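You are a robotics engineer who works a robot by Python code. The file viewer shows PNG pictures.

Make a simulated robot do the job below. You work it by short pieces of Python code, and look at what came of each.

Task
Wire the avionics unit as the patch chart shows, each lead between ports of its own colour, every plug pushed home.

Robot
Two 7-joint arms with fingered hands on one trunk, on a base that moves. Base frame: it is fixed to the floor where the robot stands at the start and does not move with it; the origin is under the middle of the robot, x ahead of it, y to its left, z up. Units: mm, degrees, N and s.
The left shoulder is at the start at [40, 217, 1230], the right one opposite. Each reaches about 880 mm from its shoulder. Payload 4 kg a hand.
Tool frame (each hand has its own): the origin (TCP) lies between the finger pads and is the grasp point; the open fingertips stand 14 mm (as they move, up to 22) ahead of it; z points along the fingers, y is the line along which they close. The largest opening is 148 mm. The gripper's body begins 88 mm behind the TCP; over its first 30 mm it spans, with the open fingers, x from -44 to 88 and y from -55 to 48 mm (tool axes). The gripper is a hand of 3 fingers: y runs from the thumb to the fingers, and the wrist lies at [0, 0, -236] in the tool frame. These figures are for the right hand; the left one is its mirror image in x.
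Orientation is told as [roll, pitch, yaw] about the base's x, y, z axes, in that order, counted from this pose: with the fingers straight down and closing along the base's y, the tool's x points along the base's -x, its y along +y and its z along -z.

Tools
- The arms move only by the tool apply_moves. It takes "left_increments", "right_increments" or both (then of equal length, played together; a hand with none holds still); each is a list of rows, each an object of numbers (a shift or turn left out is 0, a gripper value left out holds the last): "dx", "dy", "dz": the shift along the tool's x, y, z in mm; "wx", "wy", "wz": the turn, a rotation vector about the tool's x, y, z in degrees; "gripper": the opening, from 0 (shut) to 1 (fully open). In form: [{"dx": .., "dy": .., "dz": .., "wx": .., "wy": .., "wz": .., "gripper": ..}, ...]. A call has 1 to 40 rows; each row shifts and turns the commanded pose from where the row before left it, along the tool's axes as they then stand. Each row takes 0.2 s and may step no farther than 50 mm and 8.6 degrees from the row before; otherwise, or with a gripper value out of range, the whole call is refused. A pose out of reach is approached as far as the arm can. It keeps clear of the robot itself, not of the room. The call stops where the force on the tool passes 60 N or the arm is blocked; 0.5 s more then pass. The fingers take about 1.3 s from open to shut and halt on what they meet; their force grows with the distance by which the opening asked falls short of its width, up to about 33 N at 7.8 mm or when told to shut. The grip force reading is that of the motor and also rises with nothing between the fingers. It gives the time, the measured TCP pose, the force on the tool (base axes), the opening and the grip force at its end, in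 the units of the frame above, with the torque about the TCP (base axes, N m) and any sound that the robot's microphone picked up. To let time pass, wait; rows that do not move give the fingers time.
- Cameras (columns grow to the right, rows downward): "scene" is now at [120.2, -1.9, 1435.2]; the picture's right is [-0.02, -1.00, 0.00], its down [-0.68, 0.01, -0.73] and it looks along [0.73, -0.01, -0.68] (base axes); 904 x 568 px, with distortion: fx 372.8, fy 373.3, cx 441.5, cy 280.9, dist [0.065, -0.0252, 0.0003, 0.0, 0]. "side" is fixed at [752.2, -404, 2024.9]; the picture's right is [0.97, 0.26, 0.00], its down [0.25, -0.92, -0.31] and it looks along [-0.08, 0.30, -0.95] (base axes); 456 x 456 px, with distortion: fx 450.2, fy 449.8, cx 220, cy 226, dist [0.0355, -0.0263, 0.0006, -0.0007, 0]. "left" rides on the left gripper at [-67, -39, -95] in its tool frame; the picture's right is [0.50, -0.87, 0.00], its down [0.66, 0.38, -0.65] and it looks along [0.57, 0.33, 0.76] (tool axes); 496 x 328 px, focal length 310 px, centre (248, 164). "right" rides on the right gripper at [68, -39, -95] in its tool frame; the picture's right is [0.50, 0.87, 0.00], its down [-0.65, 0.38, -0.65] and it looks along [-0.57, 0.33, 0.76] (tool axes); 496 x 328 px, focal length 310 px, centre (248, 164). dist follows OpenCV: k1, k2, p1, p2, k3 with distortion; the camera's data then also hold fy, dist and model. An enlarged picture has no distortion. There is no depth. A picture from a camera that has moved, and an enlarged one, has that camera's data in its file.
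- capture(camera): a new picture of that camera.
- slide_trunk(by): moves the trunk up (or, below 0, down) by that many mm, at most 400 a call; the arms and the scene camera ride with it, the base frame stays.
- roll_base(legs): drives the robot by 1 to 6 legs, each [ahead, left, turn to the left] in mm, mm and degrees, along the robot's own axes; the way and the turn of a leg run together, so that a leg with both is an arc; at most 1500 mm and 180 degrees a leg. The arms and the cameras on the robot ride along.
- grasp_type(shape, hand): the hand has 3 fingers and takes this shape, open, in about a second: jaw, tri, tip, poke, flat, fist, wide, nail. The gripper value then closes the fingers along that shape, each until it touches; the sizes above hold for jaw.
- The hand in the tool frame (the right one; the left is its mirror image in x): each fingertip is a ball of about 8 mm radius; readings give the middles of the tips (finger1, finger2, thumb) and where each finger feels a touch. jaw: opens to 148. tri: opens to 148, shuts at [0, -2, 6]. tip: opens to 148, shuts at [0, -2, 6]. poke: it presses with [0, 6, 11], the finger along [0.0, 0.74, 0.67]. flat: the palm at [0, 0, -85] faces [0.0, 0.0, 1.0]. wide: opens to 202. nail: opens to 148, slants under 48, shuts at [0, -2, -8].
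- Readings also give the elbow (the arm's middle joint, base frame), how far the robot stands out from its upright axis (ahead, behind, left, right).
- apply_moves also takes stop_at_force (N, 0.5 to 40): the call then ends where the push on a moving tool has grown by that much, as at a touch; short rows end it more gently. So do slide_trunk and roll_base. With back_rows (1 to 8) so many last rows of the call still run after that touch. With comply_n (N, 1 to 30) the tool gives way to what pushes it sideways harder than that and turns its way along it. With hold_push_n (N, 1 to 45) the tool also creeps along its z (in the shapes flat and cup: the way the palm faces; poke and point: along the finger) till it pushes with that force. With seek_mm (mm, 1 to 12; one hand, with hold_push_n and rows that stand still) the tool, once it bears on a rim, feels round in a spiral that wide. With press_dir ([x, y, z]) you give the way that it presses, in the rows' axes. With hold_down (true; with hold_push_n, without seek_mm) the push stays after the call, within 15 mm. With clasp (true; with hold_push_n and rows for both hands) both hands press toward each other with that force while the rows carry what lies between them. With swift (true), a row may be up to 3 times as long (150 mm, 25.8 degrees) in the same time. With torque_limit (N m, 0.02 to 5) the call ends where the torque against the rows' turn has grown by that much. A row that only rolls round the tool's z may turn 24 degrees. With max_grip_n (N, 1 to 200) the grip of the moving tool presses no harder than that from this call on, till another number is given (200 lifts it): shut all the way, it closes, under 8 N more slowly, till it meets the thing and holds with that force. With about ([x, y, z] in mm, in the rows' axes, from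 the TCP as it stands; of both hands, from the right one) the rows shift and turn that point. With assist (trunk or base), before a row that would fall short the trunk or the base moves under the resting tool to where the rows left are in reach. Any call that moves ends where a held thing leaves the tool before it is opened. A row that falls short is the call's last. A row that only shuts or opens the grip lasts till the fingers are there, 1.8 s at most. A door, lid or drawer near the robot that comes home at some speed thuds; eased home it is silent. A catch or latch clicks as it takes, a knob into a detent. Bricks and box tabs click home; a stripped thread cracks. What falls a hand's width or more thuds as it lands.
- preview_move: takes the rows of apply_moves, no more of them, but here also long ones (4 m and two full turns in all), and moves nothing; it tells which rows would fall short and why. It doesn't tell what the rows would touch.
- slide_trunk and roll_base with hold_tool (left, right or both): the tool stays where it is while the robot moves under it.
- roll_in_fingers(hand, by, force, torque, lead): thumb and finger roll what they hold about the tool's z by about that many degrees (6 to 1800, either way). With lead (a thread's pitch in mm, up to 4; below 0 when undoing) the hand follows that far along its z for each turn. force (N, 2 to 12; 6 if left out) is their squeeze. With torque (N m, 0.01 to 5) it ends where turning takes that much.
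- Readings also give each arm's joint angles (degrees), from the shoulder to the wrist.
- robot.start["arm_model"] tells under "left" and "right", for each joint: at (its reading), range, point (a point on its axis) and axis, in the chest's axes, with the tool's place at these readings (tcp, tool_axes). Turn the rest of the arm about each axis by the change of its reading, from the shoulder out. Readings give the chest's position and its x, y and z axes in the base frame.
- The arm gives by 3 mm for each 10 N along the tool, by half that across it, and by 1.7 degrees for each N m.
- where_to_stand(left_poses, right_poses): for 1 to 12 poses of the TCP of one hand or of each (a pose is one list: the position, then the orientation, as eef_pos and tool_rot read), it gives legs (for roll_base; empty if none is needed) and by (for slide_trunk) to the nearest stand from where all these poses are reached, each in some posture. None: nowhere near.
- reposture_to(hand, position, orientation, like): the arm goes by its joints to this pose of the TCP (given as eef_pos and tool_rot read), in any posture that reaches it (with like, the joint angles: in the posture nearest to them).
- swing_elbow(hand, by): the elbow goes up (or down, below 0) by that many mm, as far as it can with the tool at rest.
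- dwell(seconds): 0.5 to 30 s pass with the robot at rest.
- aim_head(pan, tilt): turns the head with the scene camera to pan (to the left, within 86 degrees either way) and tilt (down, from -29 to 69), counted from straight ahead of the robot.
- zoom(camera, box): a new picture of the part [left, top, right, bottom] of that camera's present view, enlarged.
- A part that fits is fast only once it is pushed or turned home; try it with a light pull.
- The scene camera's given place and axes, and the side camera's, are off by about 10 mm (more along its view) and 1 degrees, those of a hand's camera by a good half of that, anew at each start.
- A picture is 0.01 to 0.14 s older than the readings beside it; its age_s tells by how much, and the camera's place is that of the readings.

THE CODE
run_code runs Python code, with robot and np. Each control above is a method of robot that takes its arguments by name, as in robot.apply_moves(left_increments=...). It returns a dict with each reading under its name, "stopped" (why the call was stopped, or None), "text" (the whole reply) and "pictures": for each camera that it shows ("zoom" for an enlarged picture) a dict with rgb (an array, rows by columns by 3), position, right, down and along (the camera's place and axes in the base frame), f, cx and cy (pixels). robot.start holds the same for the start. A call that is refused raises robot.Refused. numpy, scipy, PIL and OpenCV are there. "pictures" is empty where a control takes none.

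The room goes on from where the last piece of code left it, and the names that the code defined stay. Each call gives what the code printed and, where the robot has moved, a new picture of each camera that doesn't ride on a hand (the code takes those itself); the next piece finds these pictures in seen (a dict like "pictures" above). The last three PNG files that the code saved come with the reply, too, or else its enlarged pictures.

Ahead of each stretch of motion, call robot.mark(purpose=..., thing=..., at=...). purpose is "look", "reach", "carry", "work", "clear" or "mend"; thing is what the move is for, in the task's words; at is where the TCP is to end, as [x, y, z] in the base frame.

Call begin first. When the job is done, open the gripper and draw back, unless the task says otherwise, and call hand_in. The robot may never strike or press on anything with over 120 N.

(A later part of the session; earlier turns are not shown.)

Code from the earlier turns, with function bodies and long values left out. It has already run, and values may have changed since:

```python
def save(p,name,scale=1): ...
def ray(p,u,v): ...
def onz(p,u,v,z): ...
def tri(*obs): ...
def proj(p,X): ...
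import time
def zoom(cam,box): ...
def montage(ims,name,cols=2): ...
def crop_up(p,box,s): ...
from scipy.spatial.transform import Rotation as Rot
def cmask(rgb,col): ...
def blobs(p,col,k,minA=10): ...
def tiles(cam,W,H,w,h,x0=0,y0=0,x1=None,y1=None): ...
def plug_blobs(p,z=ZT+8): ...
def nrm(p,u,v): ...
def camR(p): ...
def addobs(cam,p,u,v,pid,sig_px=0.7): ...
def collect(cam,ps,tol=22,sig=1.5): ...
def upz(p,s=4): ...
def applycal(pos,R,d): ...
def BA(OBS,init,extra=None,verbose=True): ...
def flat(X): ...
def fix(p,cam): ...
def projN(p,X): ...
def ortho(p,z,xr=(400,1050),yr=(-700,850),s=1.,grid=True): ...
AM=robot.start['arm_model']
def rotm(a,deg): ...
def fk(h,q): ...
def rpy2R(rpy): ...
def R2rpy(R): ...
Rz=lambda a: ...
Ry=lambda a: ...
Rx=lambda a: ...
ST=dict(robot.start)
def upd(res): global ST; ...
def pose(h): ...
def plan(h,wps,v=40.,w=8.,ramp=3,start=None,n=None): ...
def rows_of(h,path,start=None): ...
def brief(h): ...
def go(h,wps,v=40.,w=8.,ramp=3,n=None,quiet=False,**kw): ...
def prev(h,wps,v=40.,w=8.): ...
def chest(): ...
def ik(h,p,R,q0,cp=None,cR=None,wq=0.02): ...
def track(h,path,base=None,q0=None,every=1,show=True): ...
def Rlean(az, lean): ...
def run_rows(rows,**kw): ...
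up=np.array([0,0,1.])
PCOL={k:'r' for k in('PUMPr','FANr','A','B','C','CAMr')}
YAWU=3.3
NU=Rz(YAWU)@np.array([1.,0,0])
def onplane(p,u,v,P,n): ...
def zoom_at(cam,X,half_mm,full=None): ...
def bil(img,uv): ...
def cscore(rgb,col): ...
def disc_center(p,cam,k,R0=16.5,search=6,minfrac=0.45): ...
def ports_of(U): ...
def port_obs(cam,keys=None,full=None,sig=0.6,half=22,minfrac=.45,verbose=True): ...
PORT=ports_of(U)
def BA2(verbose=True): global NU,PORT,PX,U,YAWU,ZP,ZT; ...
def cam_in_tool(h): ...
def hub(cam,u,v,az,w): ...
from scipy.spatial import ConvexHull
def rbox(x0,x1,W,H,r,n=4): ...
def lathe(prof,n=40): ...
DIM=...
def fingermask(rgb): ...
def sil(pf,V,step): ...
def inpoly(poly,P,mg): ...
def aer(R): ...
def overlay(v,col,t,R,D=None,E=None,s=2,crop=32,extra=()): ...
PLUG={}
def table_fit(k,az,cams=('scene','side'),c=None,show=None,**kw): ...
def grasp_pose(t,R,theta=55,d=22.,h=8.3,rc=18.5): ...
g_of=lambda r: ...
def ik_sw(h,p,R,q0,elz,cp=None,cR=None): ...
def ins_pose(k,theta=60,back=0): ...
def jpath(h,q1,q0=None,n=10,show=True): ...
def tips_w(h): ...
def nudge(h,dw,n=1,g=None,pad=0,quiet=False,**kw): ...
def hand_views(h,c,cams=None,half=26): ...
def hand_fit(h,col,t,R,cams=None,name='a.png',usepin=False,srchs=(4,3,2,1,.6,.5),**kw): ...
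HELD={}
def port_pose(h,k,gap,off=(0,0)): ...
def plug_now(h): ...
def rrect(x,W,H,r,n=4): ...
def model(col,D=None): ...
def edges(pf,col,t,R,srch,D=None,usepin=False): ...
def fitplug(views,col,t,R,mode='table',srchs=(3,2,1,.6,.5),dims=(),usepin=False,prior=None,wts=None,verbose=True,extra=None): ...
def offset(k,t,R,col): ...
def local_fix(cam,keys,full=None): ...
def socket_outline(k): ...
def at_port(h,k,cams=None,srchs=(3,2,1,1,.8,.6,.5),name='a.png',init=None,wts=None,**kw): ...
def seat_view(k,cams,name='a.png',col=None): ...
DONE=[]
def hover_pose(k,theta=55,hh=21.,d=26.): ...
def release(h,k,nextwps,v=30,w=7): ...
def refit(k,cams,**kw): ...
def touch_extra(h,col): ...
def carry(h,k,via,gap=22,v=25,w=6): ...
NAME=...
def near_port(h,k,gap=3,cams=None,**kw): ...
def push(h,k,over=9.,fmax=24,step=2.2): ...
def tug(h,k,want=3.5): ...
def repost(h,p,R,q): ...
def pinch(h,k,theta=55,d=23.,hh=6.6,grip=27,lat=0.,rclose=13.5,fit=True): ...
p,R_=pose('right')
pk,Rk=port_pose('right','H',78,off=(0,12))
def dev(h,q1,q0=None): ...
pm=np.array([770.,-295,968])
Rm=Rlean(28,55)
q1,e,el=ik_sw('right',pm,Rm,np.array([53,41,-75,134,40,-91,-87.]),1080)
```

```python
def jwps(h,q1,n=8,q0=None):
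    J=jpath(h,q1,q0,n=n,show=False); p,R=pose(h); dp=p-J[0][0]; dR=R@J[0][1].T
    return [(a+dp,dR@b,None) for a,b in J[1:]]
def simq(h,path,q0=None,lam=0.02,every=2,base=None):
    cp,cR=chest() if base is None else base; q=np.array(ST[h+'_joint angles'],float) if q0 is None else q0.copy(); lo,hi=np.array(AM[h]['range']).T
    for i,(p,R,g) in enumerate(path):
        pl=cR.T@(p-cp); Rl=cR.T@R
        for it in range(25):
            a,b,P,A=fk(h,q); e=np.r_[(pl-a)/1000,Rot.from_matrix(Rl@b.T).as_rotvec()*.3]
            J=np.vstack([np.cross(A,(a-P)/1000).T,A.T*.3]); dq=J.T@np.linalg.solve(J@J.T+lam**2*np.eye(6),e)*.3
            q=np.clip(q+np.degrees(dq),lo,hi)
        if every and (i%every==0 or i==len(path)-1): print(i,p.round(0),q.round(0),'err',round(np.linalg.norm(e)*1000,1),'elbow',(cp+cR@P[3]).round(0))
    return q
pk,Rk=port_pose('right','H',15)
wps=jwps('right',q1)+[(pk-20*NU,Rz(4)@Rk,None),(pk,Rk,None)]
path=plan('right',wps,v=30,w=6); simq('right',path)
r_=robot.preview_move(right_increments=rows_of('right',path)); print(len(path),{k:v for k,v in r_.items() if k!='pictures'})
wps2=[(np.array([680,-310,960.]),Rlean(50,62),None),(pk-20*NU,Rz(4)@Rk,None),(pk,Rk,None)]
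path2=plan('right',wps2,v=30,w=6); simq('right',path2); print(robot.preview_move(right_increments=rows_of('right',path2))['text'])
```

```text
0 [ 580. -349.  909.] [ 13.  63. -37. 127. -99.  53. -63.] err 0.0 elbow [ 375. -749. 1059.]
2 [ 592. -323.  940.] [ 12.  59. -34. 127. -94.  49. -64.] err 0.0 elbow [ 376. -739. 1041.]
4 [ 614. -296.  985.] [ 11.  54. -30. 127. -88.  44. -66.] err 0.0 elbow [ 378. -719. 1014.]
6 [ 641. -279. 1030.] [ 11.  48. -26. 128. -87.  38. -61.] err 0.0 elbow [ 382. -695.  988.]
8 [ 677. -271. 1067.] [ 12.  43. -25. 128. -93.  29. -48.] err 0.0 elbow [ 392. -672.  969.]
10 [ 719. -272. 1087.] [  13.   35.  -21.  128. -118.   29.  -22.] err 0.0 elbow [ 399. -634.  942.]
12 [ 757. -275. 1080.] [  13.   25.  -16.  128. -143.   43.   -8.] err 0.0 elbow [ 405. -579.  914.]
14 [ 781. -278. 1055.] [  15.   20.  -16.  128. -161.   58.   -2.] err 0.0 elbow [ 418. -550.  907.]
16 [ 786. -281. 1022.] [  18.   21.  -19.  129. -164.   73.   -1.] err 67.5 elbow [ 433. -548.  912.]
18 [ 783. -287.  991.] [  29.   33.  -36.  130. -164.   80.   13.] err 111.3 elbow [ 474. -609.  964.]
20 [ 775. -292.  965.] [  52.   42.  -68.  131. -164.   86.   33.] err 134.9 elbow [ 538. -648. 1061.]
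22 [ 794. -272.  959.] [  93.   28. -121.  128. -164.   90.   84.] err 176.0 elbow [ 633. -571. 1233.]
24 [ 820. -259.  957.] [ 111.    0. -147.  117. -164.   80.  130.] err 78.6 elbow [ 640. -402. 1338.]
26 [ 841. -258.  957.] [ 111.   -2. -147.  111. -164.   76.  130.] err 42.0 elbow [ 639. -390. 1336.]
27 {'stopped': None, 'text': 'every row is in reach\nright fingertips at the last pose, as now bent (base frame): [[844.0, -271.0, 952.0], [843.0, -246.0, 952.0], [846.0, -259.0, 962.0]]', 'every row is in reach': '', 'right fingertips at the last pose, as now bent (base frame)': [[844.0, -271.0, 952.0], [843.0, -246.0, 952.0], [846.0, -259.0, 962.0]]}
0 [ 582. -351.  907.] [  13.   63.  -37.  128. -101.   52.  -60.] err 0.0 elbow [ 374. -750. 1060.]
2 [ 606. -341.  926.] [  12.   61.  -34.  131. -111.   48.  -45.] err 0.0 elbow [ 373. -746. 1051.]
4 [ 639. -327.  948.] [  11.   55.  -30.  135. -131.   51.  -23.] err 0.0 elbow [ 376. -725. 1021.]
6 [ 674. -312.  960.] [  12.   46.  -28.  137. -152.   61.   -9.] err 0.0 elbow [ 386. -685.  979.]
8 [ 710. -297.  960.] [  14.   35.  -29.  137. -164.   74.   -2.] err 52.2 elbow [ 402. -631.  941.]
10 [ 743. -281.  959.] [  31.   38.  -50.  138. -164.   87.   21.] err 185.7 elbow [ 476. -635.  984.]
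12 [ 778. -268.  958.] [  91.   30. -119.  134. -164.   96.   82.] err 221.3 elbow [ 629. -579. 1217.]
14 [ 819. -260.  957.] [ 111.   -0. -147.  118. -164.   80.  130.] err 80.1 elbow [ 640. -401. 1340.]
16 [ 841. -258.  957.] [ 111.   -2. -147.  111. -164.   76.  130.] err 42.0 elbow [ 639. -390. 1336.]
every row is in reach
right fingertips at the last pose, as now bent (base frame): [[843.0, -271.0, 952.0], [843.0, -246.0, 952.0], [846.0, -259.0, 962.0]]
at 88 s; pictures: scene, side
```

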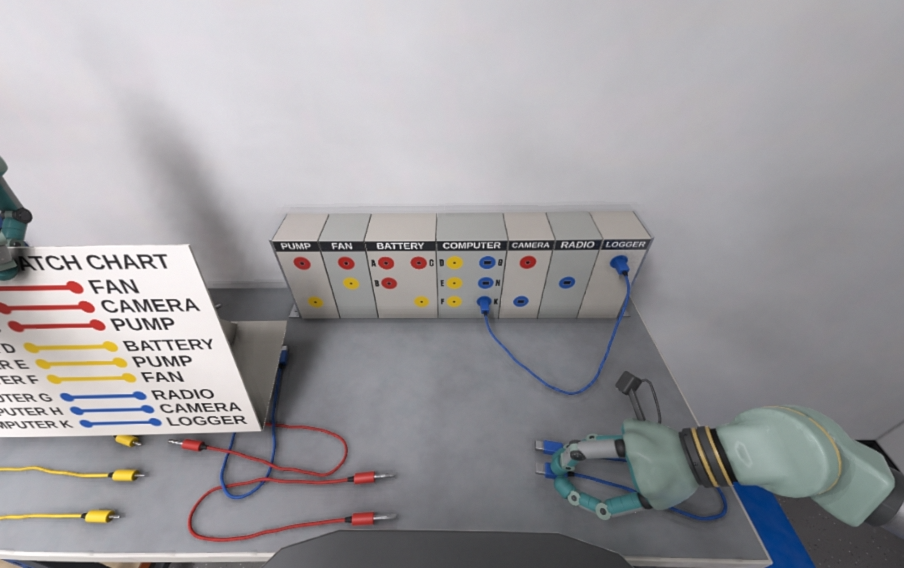

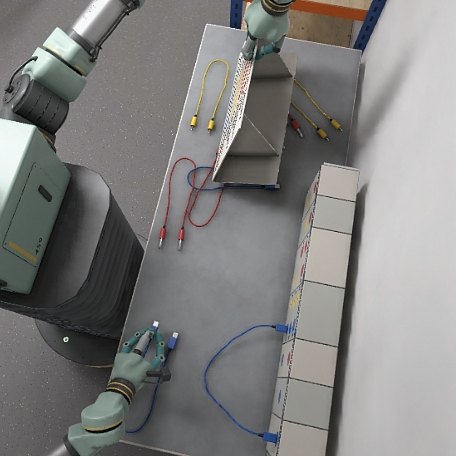

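```python
for name,pp in (('direct',plan('right',wps2,v=45,w=8)),('arc',plan('right',wps,v=45,w=8))):
    rows=rows_of('right',pp); print(name,len(rows))
    for s in (1,-1):
        tx=robot.preview_move(right_increments=rows+[dict(wz=s*20.)]*14)['text']; print(s,tx[:420])
```

```text
direct 14
1 every row is in reach
right fingertips at the last pose, as now bent (base frame): [[851.0, -264.0, 965.0], [838.0, -260.0, 944.0], [843.0, -253.0, 958.0]]
-1 right hand would fall short: row 23, 24, 25, 26, 27, 28 (row 23: joint 3, 7 at its end (1 is at the shoulder); short by 2.0 mm and 17.0 degrees; another posture of the arm reaches the last pose; with assist the robot looks for a place from which the rows are in reach)
right fingertips at the last pose, as now bent (base frame): [[838.0, -258.0, 945.0], [852.0, -253.0, 966.0], [843.0, -265.0, 958.0]]
arc 21
1 every row is in reach
right fingertips at the last pose, as now bent (base frame): [[851.0, -264.0, 965.0], [838.0, -260.0, 944.0], [843.0, -253.0, 958.0]]
-1 right hand would fall short: row 30, 31, 32, 33, 34, 35 (row 30: joint 3, 7 at its end (1 is at the shoulder); short by 2.0 mm and 17.0 degrees; another posture of the arm reaches the last pose; with assist the robot looks for a place from which the rows are in reach)
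right fingertips at the last pose, as now bent (base frame): [[838.0, -258.0, 945.0], [852.0, -253.0, 965.0], [843.0, -265.0, 958.0]]
at 88 s; pictures: scene, side
```

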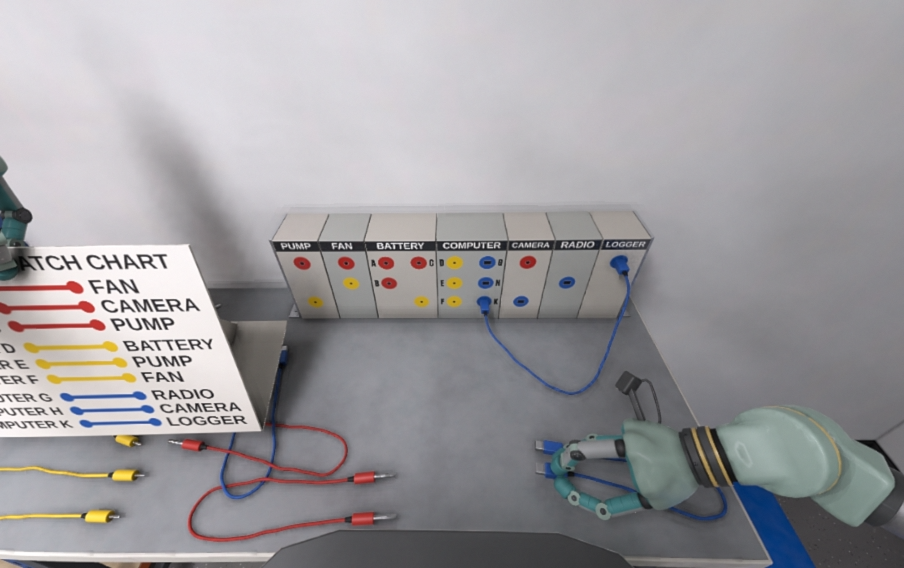

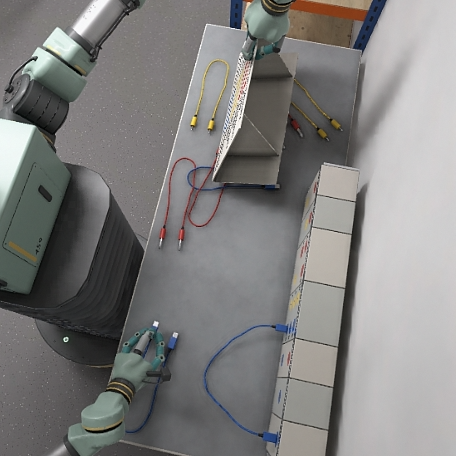

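```python
def simrun(h,path,q0=None,lam=0.03,base=None,sub=4):
    """damped least squares, a few steps a row; returns joints, pose errors, elbows"""
    cp,cR=chest() if base is None else base; q=np.array(ST[h+'_joint angles'],float) if q0 is None else q0.copy(); lo,hi=np.array(AM[h]['range']).T
    Q=[];Er=[];El=[]
    for p,R,g in path:
        pl=cR.T@(p-cp); Rl=cR.T@R
        for it in range(8):
            a,b,P,A=fk(h,q); e=np.r_[(pl-a)/1000,Rot.from_matrix(Rl@b.T).as_rotvec()*.3]
            J=np.vstack([np.cross(A,(a-P)/1000).T,A.T*.3]); dq=J.T@np.linalg.solve(J@J.T+(lam*.3)**2*np.eye(6),e)*(.4 if it<3 else 1)
            q=np.clip(q+np.degrees(dq),lo,hi)
        Q.append(q.copy());Er.append(np.linalg.norm(e)*1000);El.append(cp+cR@P[3])
    return np.array(Q),np.array(Er),np.array(El)
t0=time.time()
p,R_=pose('right'); Wr=p-236*R_[:,2]; print('wrist',Wr)
def from_wrist(W,az,lean,roll=0): R=Rlean(az,lean)@Rz(roll); return (np.array(W,float)+236*R[:,2],R,None)
for lean in (80,90,100):
  for wz in (1000,1040):
    w_=[from_wrist([565,-540,wz+10],85,lean-10),from_wrist([580,-490,wz],65,lean),from_wrist([600,-420,wz+20],35,lean-8),(pk-20*NU,Rz(4)@Rk,None),(pk,Rk,None)]
    pa=plan('right',w_,v=30,w=6); Q,Er,El=simrun('right',pa)
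    print(lean,wz,len(pa),'end',Q[-1].round(0),'min|q6|',np.abs(Q[:,5]).min().round(0),'maxerr',Er.max().round(0),'maxstep',np.abs(np.diff(Q,axis=0)).max().round(0),'elz',El[:,2].min().round(0),El[:,2].max().round(0))
print(time.time()-t0)
```

```text
wrist [ 563.    -545.29  1040.538]
80 1000 21 end [ 110.   -1. -147.  111. -164.   76.  130.] min|q6| 30.0 maxerr 254.0 maxstep 42.0 elz 893.0 1335.0
80 1040 21 end [ 110.   -1. -147.  111. -164.   76.  130.] min|q6| 34.0 maxerr 242.0 maxstep 40.0 elz 914.0 1336.0
90 1000 24 end [ 110.   -1. -147.  111. -164.   76.  130.] min|q6| 19.0 maxerr 276.0 maxstep 48.0 elz 880.0 1335.0
90 1040 24 end [ 110.   -2. -147.  111. -164.   76.  130.] min|q6| 23.0 maxerr 268.0 maxstep 46.0 elz 895.0 1336.0
100 1000 27 end [  47.   19.  -62.  111.   36. -112.  -77.] min|q6| 12.0 maxerr 0.0 maxstep 25.0 elz 944.0 1061.0
100 1040 27 end [ 111.   -2. -147.  111. -164.   76.  130.] min|q6| 11.0 maxerr 294.0 maxstep 52.0 elz 882.0 1337.0
1.7775180339813232
at 88 s; pictures: none, as the robot has not moved
```

```python
qc=np.array(ST['right_joint angles'],float); qq=qc.copy()
for elz in (1100,1140,1170,1200,1230,1260,1290):
    qq,e,el=ik_sw('right',p,R_,qq,elz)
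    w_=[from_wrist([575,-500,1055],65,56),from_wrist([600,-400,1075],33,56),(pk-20*NU,Rz(4)@Rk,None),(pk,Rk,None)]
    pa=plan('right',w_,v=30,w=6); Q,Er,El=simrun('right',pa,qq)
    print(elz,qq.round(0),len(pa),'end',Q[-1].round(0),'min|q6|',np.abs(Q[:,5]).min().round(0),'maxerr',Er.max().round(0),'maxstep',np.abs(np.diff(Q,axis=0)).max().round(0),'elz',El[:,2].min().round(0),El[:,2].max().round(0),El[-1].round(0))
```

```text
1100 [ 27.  69. -57. 127. -94.  42. -61.] 17 end [ 110.   -2. -147.  111. -164.   76.  130.] min|q6| 39.0 maxerr 200.0 maxstep 30.0 elz 994.0 1336.0 [ 640. -391. 1336.]
1140 [ 50.  71. -85. 127. -85.  30. -61.] 17 end [ 110.   -2. -147.  111. -164.   76.  130.] min|q6| 25.0 maxerr 197.0 maxstep 29.0 elz 1028.0 1336.0 [ 640. -390. 1336.]
1170 [  69.   71. -108.  127.  -75.   21.  -65.] 17 end [ 111.   -2. -147.  111. -164.   76.  130.] min|q6| 14.0 maxerr 196.0 maxstep 29.0 elz 1046.0 1337.0 [ 640. -390. 1336.]
1200 [  85.   67. -129.  127.  -56.   13.  -78.] 17 end [  94.   16. -124.  111.   52.  -94.  -29.] min|q6| 4.0 maxerr 0.0 maxstep 10.0 elz 1203.0 1257.0 [ 653. -495. 1240.]
1230 [  97.   62. -145.  127.    4.    8. -134.] 17 end [  67.   24.  -88.  111.   46. -109.  -55.] min|q6| 3.0 maxerr 0.0 maxstep 10.0 elz 1098.0 1228.0 [ 617. -539. 1098.]
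1260 [ 104.   54. -159.  127.   57.   15.  171.] 17 end [ 21. -23.   9. 114.  -7. -84. 172.] min|q6| 6.0 maxerr 208.0 maxstep 36.0 elz 878.0 1255.0 [ 433. -290.  928.]
1290 [ 109.   44. -171.  127.   70.   31.  153.] 17 end [ 21. -23.   9. 114.  -7. -84. 172.] min|q6| 6.0 maxerr 208.0 maxstep 36.0 elz 878.0 1260.0 [ 433. -290.  928.]
at 88 s; pictures: none, as the robot has not moved
```

```python
print(ST['right_elbow'])
res=upd(robot.swing_elbow(hand='right',by=float(1207-ST['right_elbow'][2]))); print(res['stopped']); brief('right')
w_=[from_wrist([575,-500,1055],65,56),from_wrist([600,-400,1075],33,56),(pk-20*NU,Rz(4)@Rk,None),(pk,Rk,None)]
pa=plan('right',w_,v=30,w=6); Q,Er,El=simrun('right',pa); print(Q[-1].round(0),Er.max(),np.abs(np.diff(Q,axis=0)).max())
if Er.max()<3 and Q[-1][5]<0:
    print(robot.preview_move(right_increments=rows_of('right',pa))['text'])
    go('right',w_,v=30,w=6)
    t,R,vs=at_port('right','H',extra=touch_extra('right','b'))
```

```text
[372.3, -753.4, 1063.4]
None
right t 91.1 pos [ 579.2 -352.6  904.9] rpy [-54.9  -0.1 175. ] F [ 0.1 -0.3  0.1] M [-0.02  0.   -0.03] open 15.6 gf 20.1
   q [  87.   68. -131.  128.  -53.   11.  -80.] elbow [ 470. -755. 1203.] tips [[11.7, 3.0, 3.6], [-13.6, 4.7, 4.3], [-0.1, -6.5, 0.9]] {'right_touch': [[8.2, 4.2, 2.9], [-8.1, 5.1, 4.0], [0.3, -2.0, 3.7]]}
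[  92.   17. -122.  111.   52.  -96.  -30.] 9.658179497540756e-06 9.78614714227132
every row is in reach
right fingertips at the last pose, as now bent (base frame): [[842.0, -270.0, 951.0], [842.0, -245.0, 951.0], [845.0, -258.0, 961.0]]
right t 95.9 pos [ 840.6 -259.7  957.2] rpy [-56.   -1.   90.4] F [-0.8 -1.2 -0.8] M [-0.01  0.   -0.01] open 15.2 gf 19.8
   q [  84.   22. -110.  112.   51. -102.  -39.] elbow [ 645. -530. 1179.] tips [[11.7, 3.0, 3.6], [-13.6, 4.7, 4.3], [-0.1, -6.5, 0.9]] {'right_touch': [[7.7, 4.9, 3.8], [-7.6, 3.9, 4.2], [0.5, -1.1, 4.3]]}
right [('H', 1.0), ('G', 1.0), ('K', 0.58)] [-1.03  0.33  0.72 -0.03 -0.04 -0.  ]
side [('G', 0.69), ('E', 0.74), ('D', 0.96), ('F', 0.6)] [-0.01  0.01  0.    0.   -0.    0.  ]
fit t [ 861.88 -257.47  948.17] az/el/roll [ 2.64 -2.99  5.18] n [(51, 60, 50), (48, 51, 16)] rms 0.51 sd [0.08 0.08 0.12 0.98 0.29 0.2 ] {}
tips in plug frame [[-20.7, -12.6, 4.4], [-20.0, 12.5, 0.8], [-17.7, -0.2, 13.1]] theta 59.0
H tip (gap,left,up) [15.01 -1.97 -2.94] yaw/pitch/roll [-1.  -3.   5.2]
at 96 s; pictures: scene, side, a.png
```

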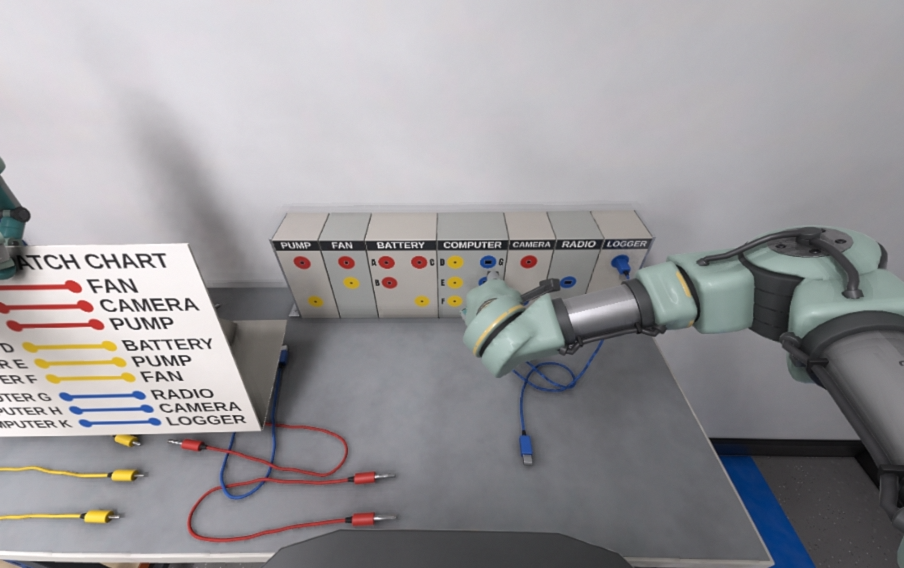

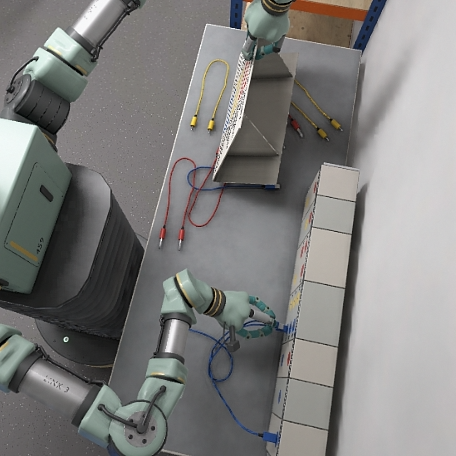

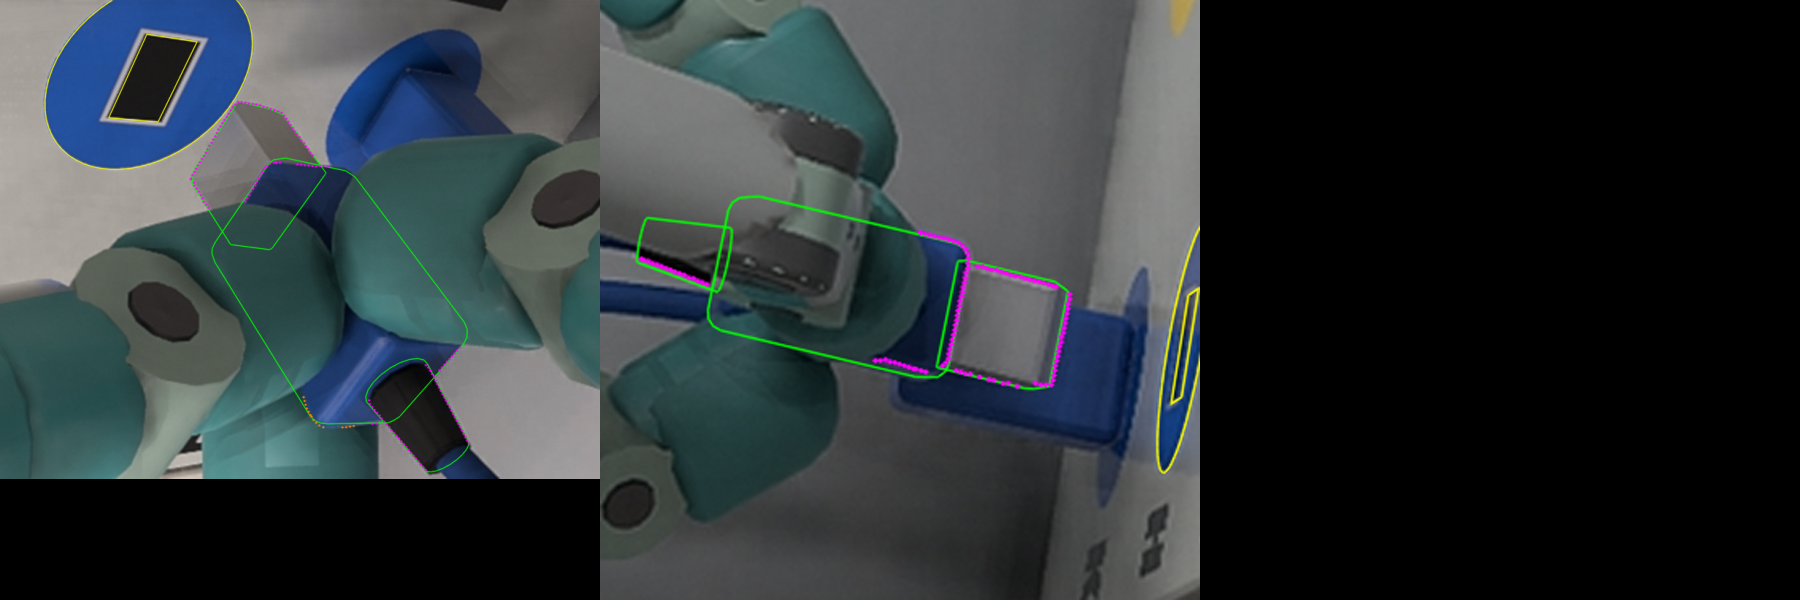

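```python
_edges=edges
SKIP={}
def edges(pf,col,t,R,srch,D=None,usepin=False):
    out,pm=_edges(pf,col,t,R,srch,D,usepin)
    # drop body edges that lie over a seated plug or a disc of the same colour
    polys=[]
    for k in PORT:
        if PCOL[k]!=col or (PORT[k]-pf['position'])@pf['along']<40 or np.linalg.norm(PORT[k]-t)>130: continue
        Vs=[PORT[k]+lathe([(0,15)],20)@Rz(YAWU).T]+([PORT[k]+model(col)[0]@Rz(YAWU).T] if k in DONE else [])
        for V in Vs:
            uv=projN(pf,V); polys.append(uv[ConvexHull(uv).vertices])
    if out and polys:
        P=np.array([e[5] for e in out]); bad=np.zeros(len(P),bool)
        for pl in polys: bad|=inpoly(pl,P,.8*pm)
        out=[e for e,b in zip(out,bad) if not(b and e[0]==0)]
    return out,pm
t1,R1=hand_fit('right','b',t,Rz(aer(R)[0])@Ry(2),cams=('right',),usepin=True,srchs=(2,1,1,.8,.6,.5),name='b.png')
t,R,vs=at_port('right','H',init=(t1,R1),srchs=(2,1,1,.8,.6,.5),wts=[1,.6])
save(vs[0],'c.png',3)
```

```text
fit t [ 861.83 -258.15  947.07] az/el/roll [ 1.22 -1.2   0.09] n [(58, 62, 65)] rms 0.27 sd [0.19 0.18 0.26 0.8  0.31 0.26] {}
tips in plug frame [[-20.2, -12.7, 5.0], [-20.2, 12.6, 3.6], [-17.2, -1.1, 14.7]] theta 57.2
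right [('H', 1.0), ('G', 1.0), ('K', 0.58)] [-1.03  0.33  0.72 -0.03 -0.04 -0.  ]
side [('G', 0.65), ('E', 0.78), ('D', 0.96), ('F', 0.54)] [-0.01  0.01  0.    0.   -0.    0.  ]
fit t [ 862.2  -257.08  947.64] az/el/roll [ 1.46 -1.44  0.12] n [(60, 61, 61), (22, 27, 18)] rms 0.3 sd [0.15 0.15 0.21 0.81 0.28 0.24] {}
tips in plug frame [[-20.7, -13.7, 4.4], [-20.5, 11.6, 3.0], [-17.6, -2.1, 14.0]] theta 57.4
H tip (gap,left,up) [14.66 -1.86 -3.13] yaw/pitch/roll [-2.2 -1.4  0.1]
at 96 s; pictures: b.png, a.png, c.png
```

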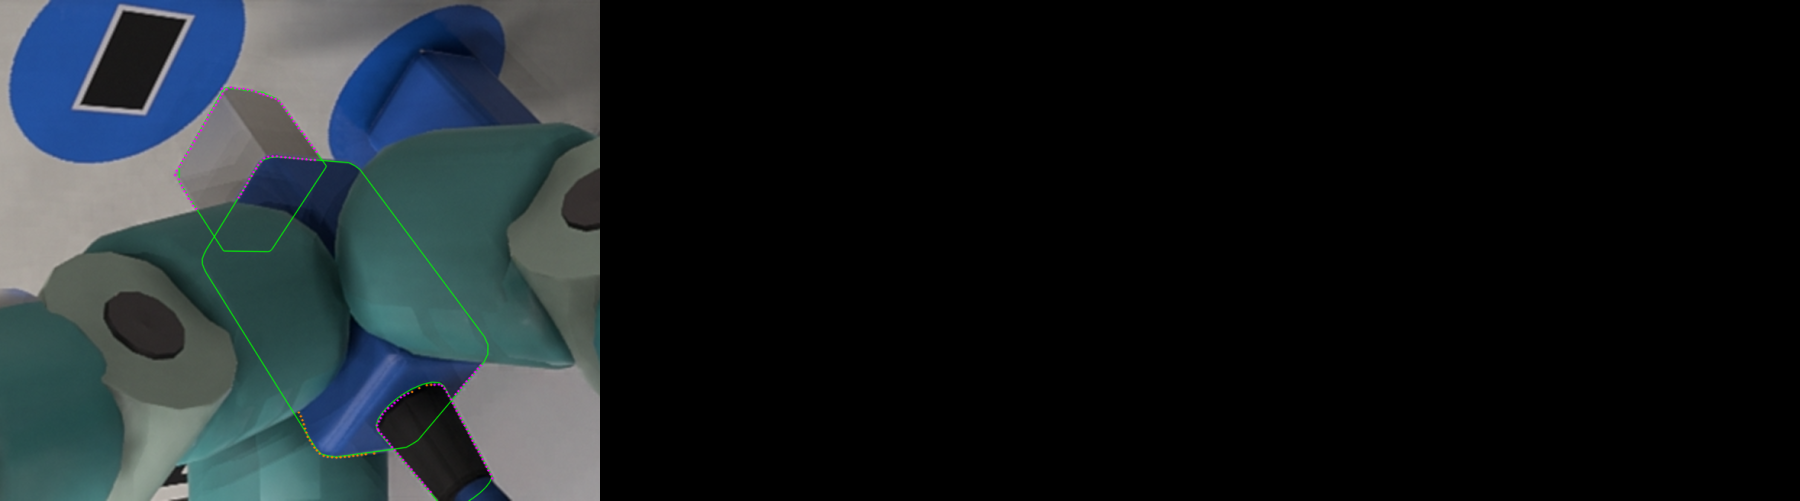

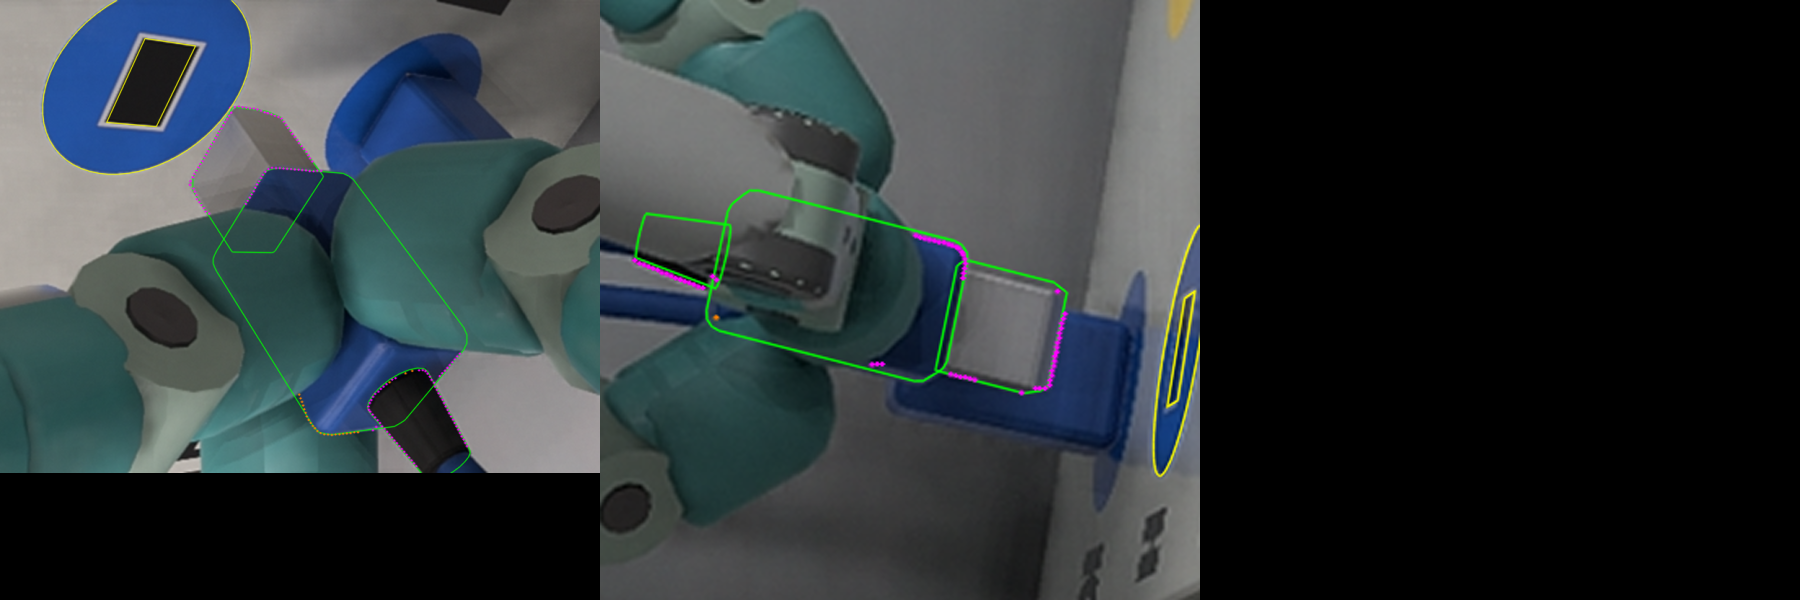

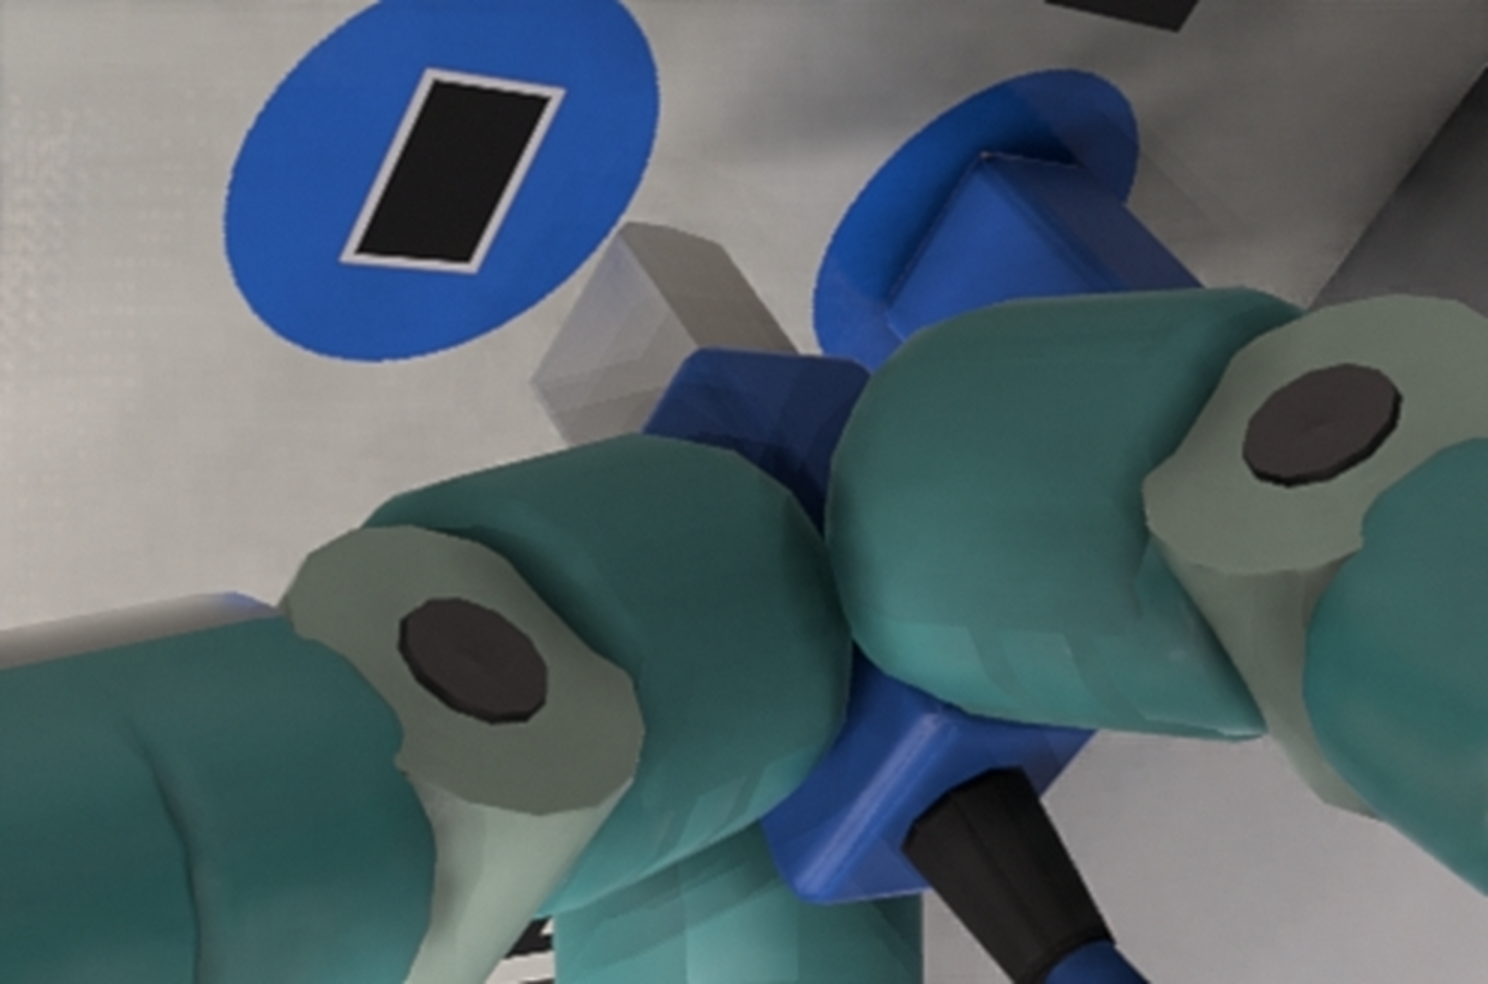

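```python
def near_port(h,k,gap=3,cams=None,**kw):
    pk,Rk=port_pose(h,k,gap); go(h,[(pk,Rk,None)],v=8,w=3,ramp=2,quiet=True)
    return at_port(h,k,cams=cams,srchs=(2,1,1,.8,.6,.5),**kw)
t,R,vs=near_port('right','H')
```

```text
right [('H', 0.79), ('G', 1.0), ('K', 0.42)] [ 0.07  0.08  1.32  0.01  0.   -0.03]
side [('H', 0.4), ('G', 0.6), ('E', 0.74), ('D', 0.97), ('F', 0.6)] [-0.    0.01  0.    0.   -0.    0.  ]
fit t [ 873.4  -255.01  951.21] az/el/roll [ 3.62 -0.13  0.83] n [(51, 60, 59), (20, 59, 19)] rms 0.34 sd [0.09 0.09 0.14 0.91 0.23 0.18] {}
tips in plug frame [[-19.2, -12.4, 3.4], [-19.2, 12.4, 1.0], [-16.2, -0.7, 12.9]] theta 57.5
H tip (gap,left,up) [ 3.34 -0.03  0.73] yaw/pitch/roll [-0.  -0.1  0.8]
at 97 s; pictures: scene, side, a.png
```

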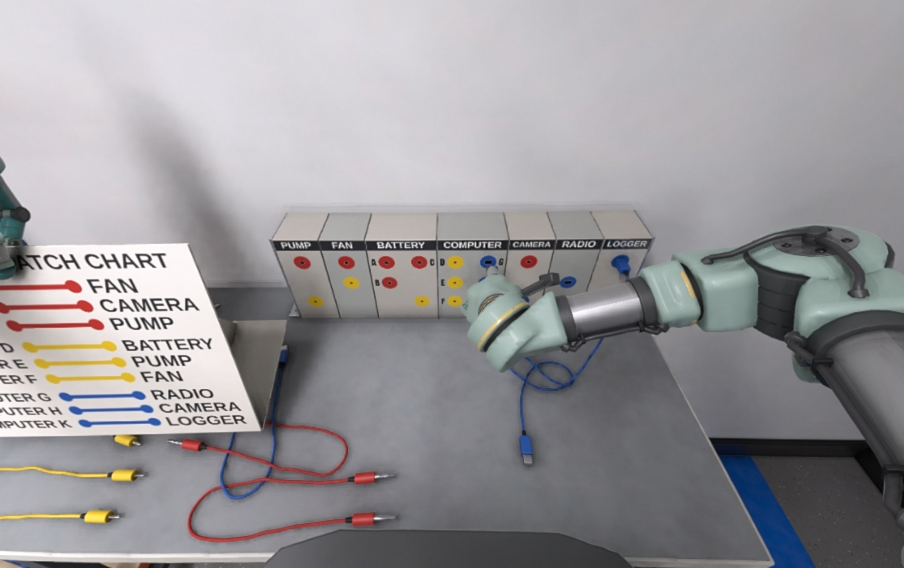

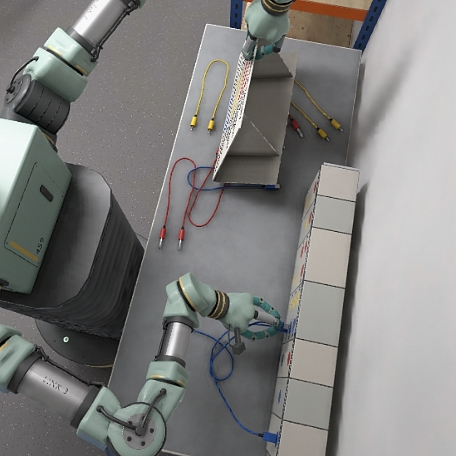

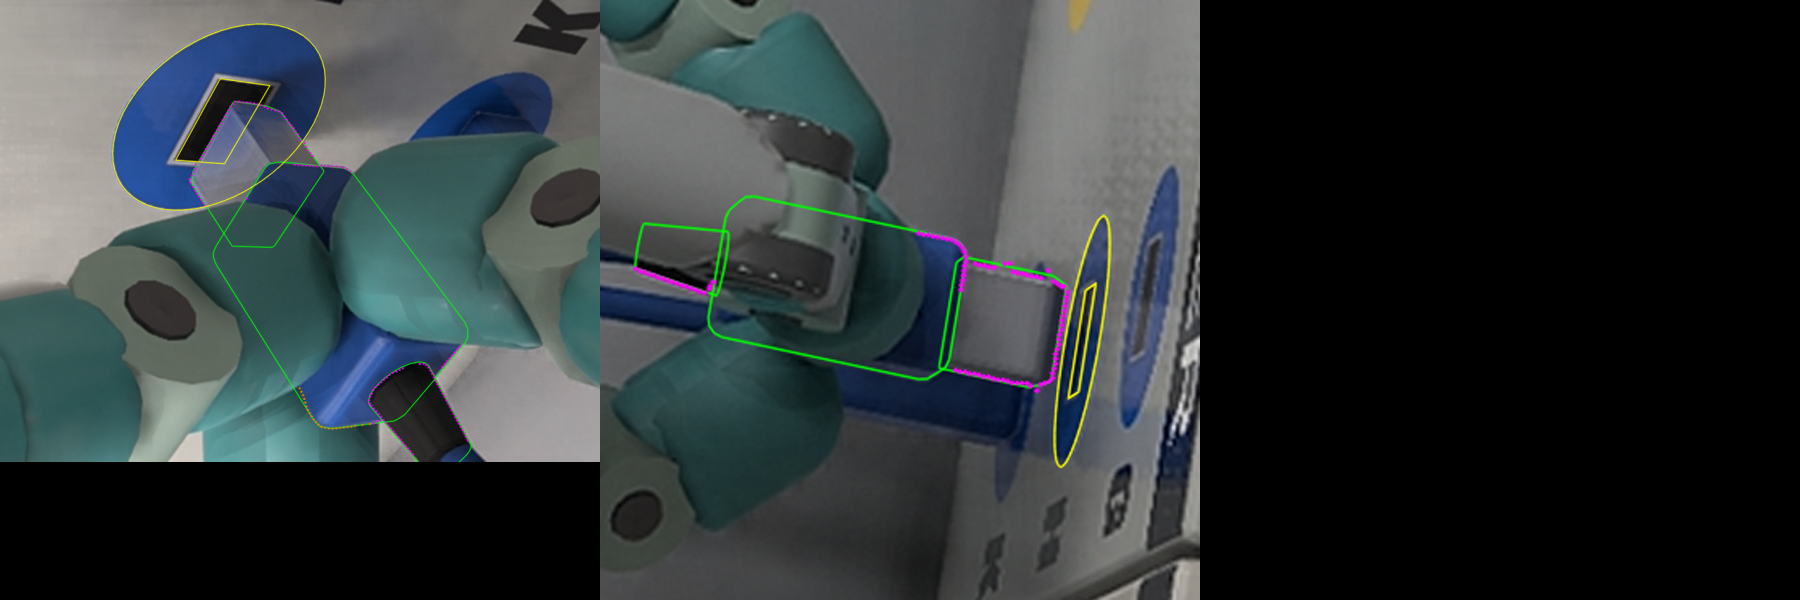

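```python
def push(h,k,over=9.,fmax=24,step=2.2,g2=None):
    col=HELD[h][0]; t,R=plug_now(h); o,a=offset(k,t,R,col); Rp=Rz(YAWU); PL=DIM[col]['PL']; gap=-o[0]
    p0,Rt=pose(h); robot.mark(purpose='work',thing='push the plug home in '+NAME[k],at=(p0+(gap+PL)*NU).round().tolist())
    def row(v): d=Rt.T@(Rp@np.array(v,float)); return dict(dx=float(d[0]),dy=float(d[1]),dz=float(d[2]))
    a1=max(gap-1.5,0.); ent=min(PL*.55,8.)
    rows=[row([a1,-o[1],-o[2]])]+[row([(gap-a1+ent)/4,0,0]) for _ in range(4)]
    res=run_rows({h:rows},stop_at_force=8); adv=Rp.T@(pose(h)[0]-p0); F=Rp.T@np.array(ST[h+'_wrist_force'])
    print('entered: adv',adv.round(1),'of',round(gap+ent,1),'F',F.round(1))
    if res['stopped'] or F[0]<-7.5 or adv[0]<gap+1.5: return False
    return push2(h,PL-ent+over,fmax,step,g2,p0,gap+PL)
def push2(h,rest,fmax=24,step=2.2,g2=None,p0=None,tot=0):
    Rp=Rz(YAWU); p,Rt=pose(h); p0=p if p0 is None else p0
    n=int(np.ceil(rest/step)); d=Rt.T@(NU*rest/n); rows=[dict(dx=float(d[0]),dy=float(d[1]),dz=float(d[2])) for _ in range(n)]
    if g2 is not None: rows[0]['gripper']=g2
    res=run_rows({h:rows+[dict(dx=0.)]*2},stop_at_force=fmax); adv=Rp.T@(pose(h)[0]-p0); F=Rp.T@np.array(ST.get(h+'_mean force',ST[h+'_wrist_force']))
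    print('pushed: adv',adv.round(1),'of',round(tot,1),'F',F.round(1),'tips',ST[h+'_fingertips'],'gf',ST[h+'_finger_force']); return 'snap' in res['text']
ok=push('right','H',g2=7.3/148); print(ok)
if ok: tug('right','H')
_=seat_view('H',('right','side'))
```

```text
H tip (gap,left,up) [ 3.34 -0.03  0.73] yaw/pitch/roll [-0.  -0.1  0.8]
entered: adv [8.3 0.3 0. ] of 10.3 F [-3.1 -0.2  0. ]
STOP: None ['heard: snap']
pushed: adv [17.4  1.2 -0.7] of 15.9 F [-17.6  -2.2   2.8] tips [[12.2, 4.1, 2.8], [-12.6, 4.5, 2.8], [0.2, -3.8, 0.0]] gf 26.9
True
pull: moved [-0.2 -0.7  0.2] F [2.9 1.2 0.3]
at 103 s; pictures: scene, side, a.png
```

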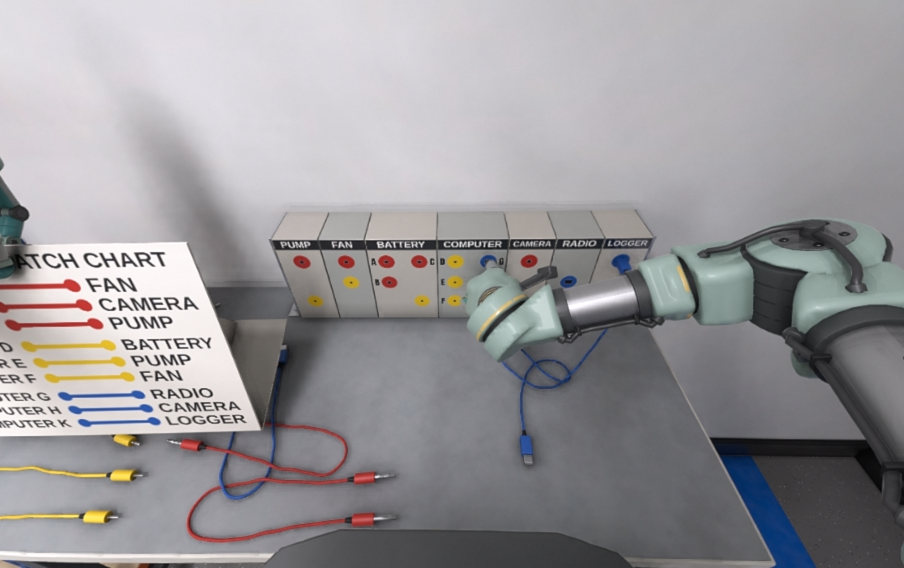

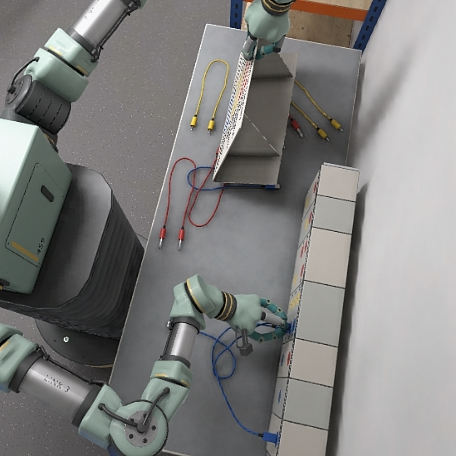

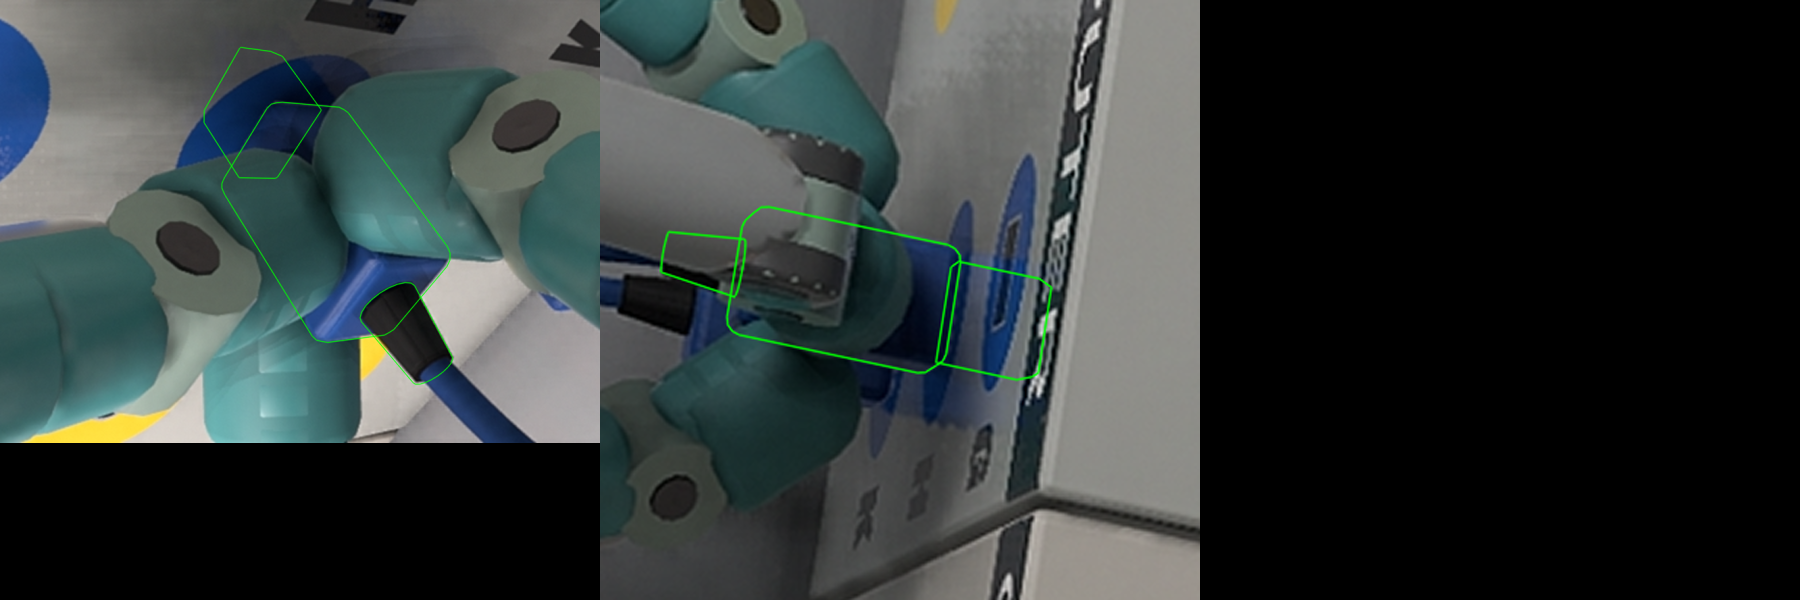

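```python
DONE.append('H')
p,R_=pose('right')
res=release('right','COMPUTER H',[(p-60*NU+50*up,R_,None)])
sf=robot.capture(camera='scene')['pictures']['scene']; c=onz(fix(sf,'scene'),526,446,856.7); print(c)
ims=table_fit('B2b',180,('scene',),c=c,prior=[20,20,.3,.01,.01,30],srchs=(5,4,3,2,1,.6,.5)); 
save(zoom('scene',[420,230,680,480]),'a.png',1.5)
t,R=PLUG['B2b']
for th in (55,48,42):
    gp,gR=grasp_pose(t,R,theta=th,rc=24)
    for elz in (1100,1180,1250):
        q,e,el=ik_sw('right',gp,gR,np.array([80,30,-110,70,95,-130,20.]),elz); print(th,elz,q.round(0),round(e,1),'elbow',el.round(0),'wrist',(gp-236*gR[:,2]).round(0))
```

```text
right t 105.5 pos [ 807.5 -260.4 1008.8] rpy [-57.8  -0.9  92.4] F [ 0.   0.5 -0.6] M [0.01 0.01 0.03] open 32.0 gf 0.1
   q [  88.   24. -108.  124.   59. -112.  -34.] elbow [ 643. -538. 1210.] tips [[20.9, 11.7, 6.5], [-21.4, 12.0, 6.1], [0.1, -24.1, 5.6]] {}
[ 626.585 -315.769  856.7  ]
fit t [ 612.91 -315.65  856.63] az/el/roll [-177.98    0.      0.  ] n [(151, 0, 17)] rms 0.17 sd [0.16 0.06 0.29 0.01 0.01 0.17] {}
55 1100 [  69.   16.  -93.   58. -120.  144.  171.] 0.0 elbow [ 631. -485. 1100.] wrist [ 826. -308. 1007.]
55 1180 [  85.    8. -136.   58.  -69.  115.  173.] 0.0 elbow [ 655. -445. 1180.] wrist [ 826. -308. 1007.]
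55 1250 [  94.  -10. -179.   60.  -24.  106.  153.] 8.2 elbow [ 649. -350. 1226.] wrist [ 826. -308. 1007.]
48 1100 [  68.   20.  -89.   69. -121.  136. -178.] 0.0 elbow [ 626. -510. 1100.] wrist [ 807. -309. 1029.]
48 1180 [  84.   15. -123.   69.  -80.  109. -173.] 0.0 elbow [ 651. -486. 1180.] wrist [ 807. -309. 1029.]
48 1250 [  98.   -3. -165.   69.  -33.   92.  169.] 0.0 elbow [ 655. -388. 1250.] wrist [ 807. -309. 1029.]
42 1100 [  68.   23.  -86.   77. -122.  131. -170.] 0.0 elbow [ 622. -528. 1100.] wrist [ 788. -309. 1046.]
42 1180 [  84.   20. -116.   77.  -87.  104. -163.] 0.0 elbow [ 647. -510. 1180.] wrist [ 788. -309. 1046.]
42 1250 [  97.    8. -146.   77.  -52.   85. -172.] 0.0 elbow [ 658. -449. 1250.] wrist [ 788. -309. 1046.]
at 105 s; pictures: scene, side, a.png
```

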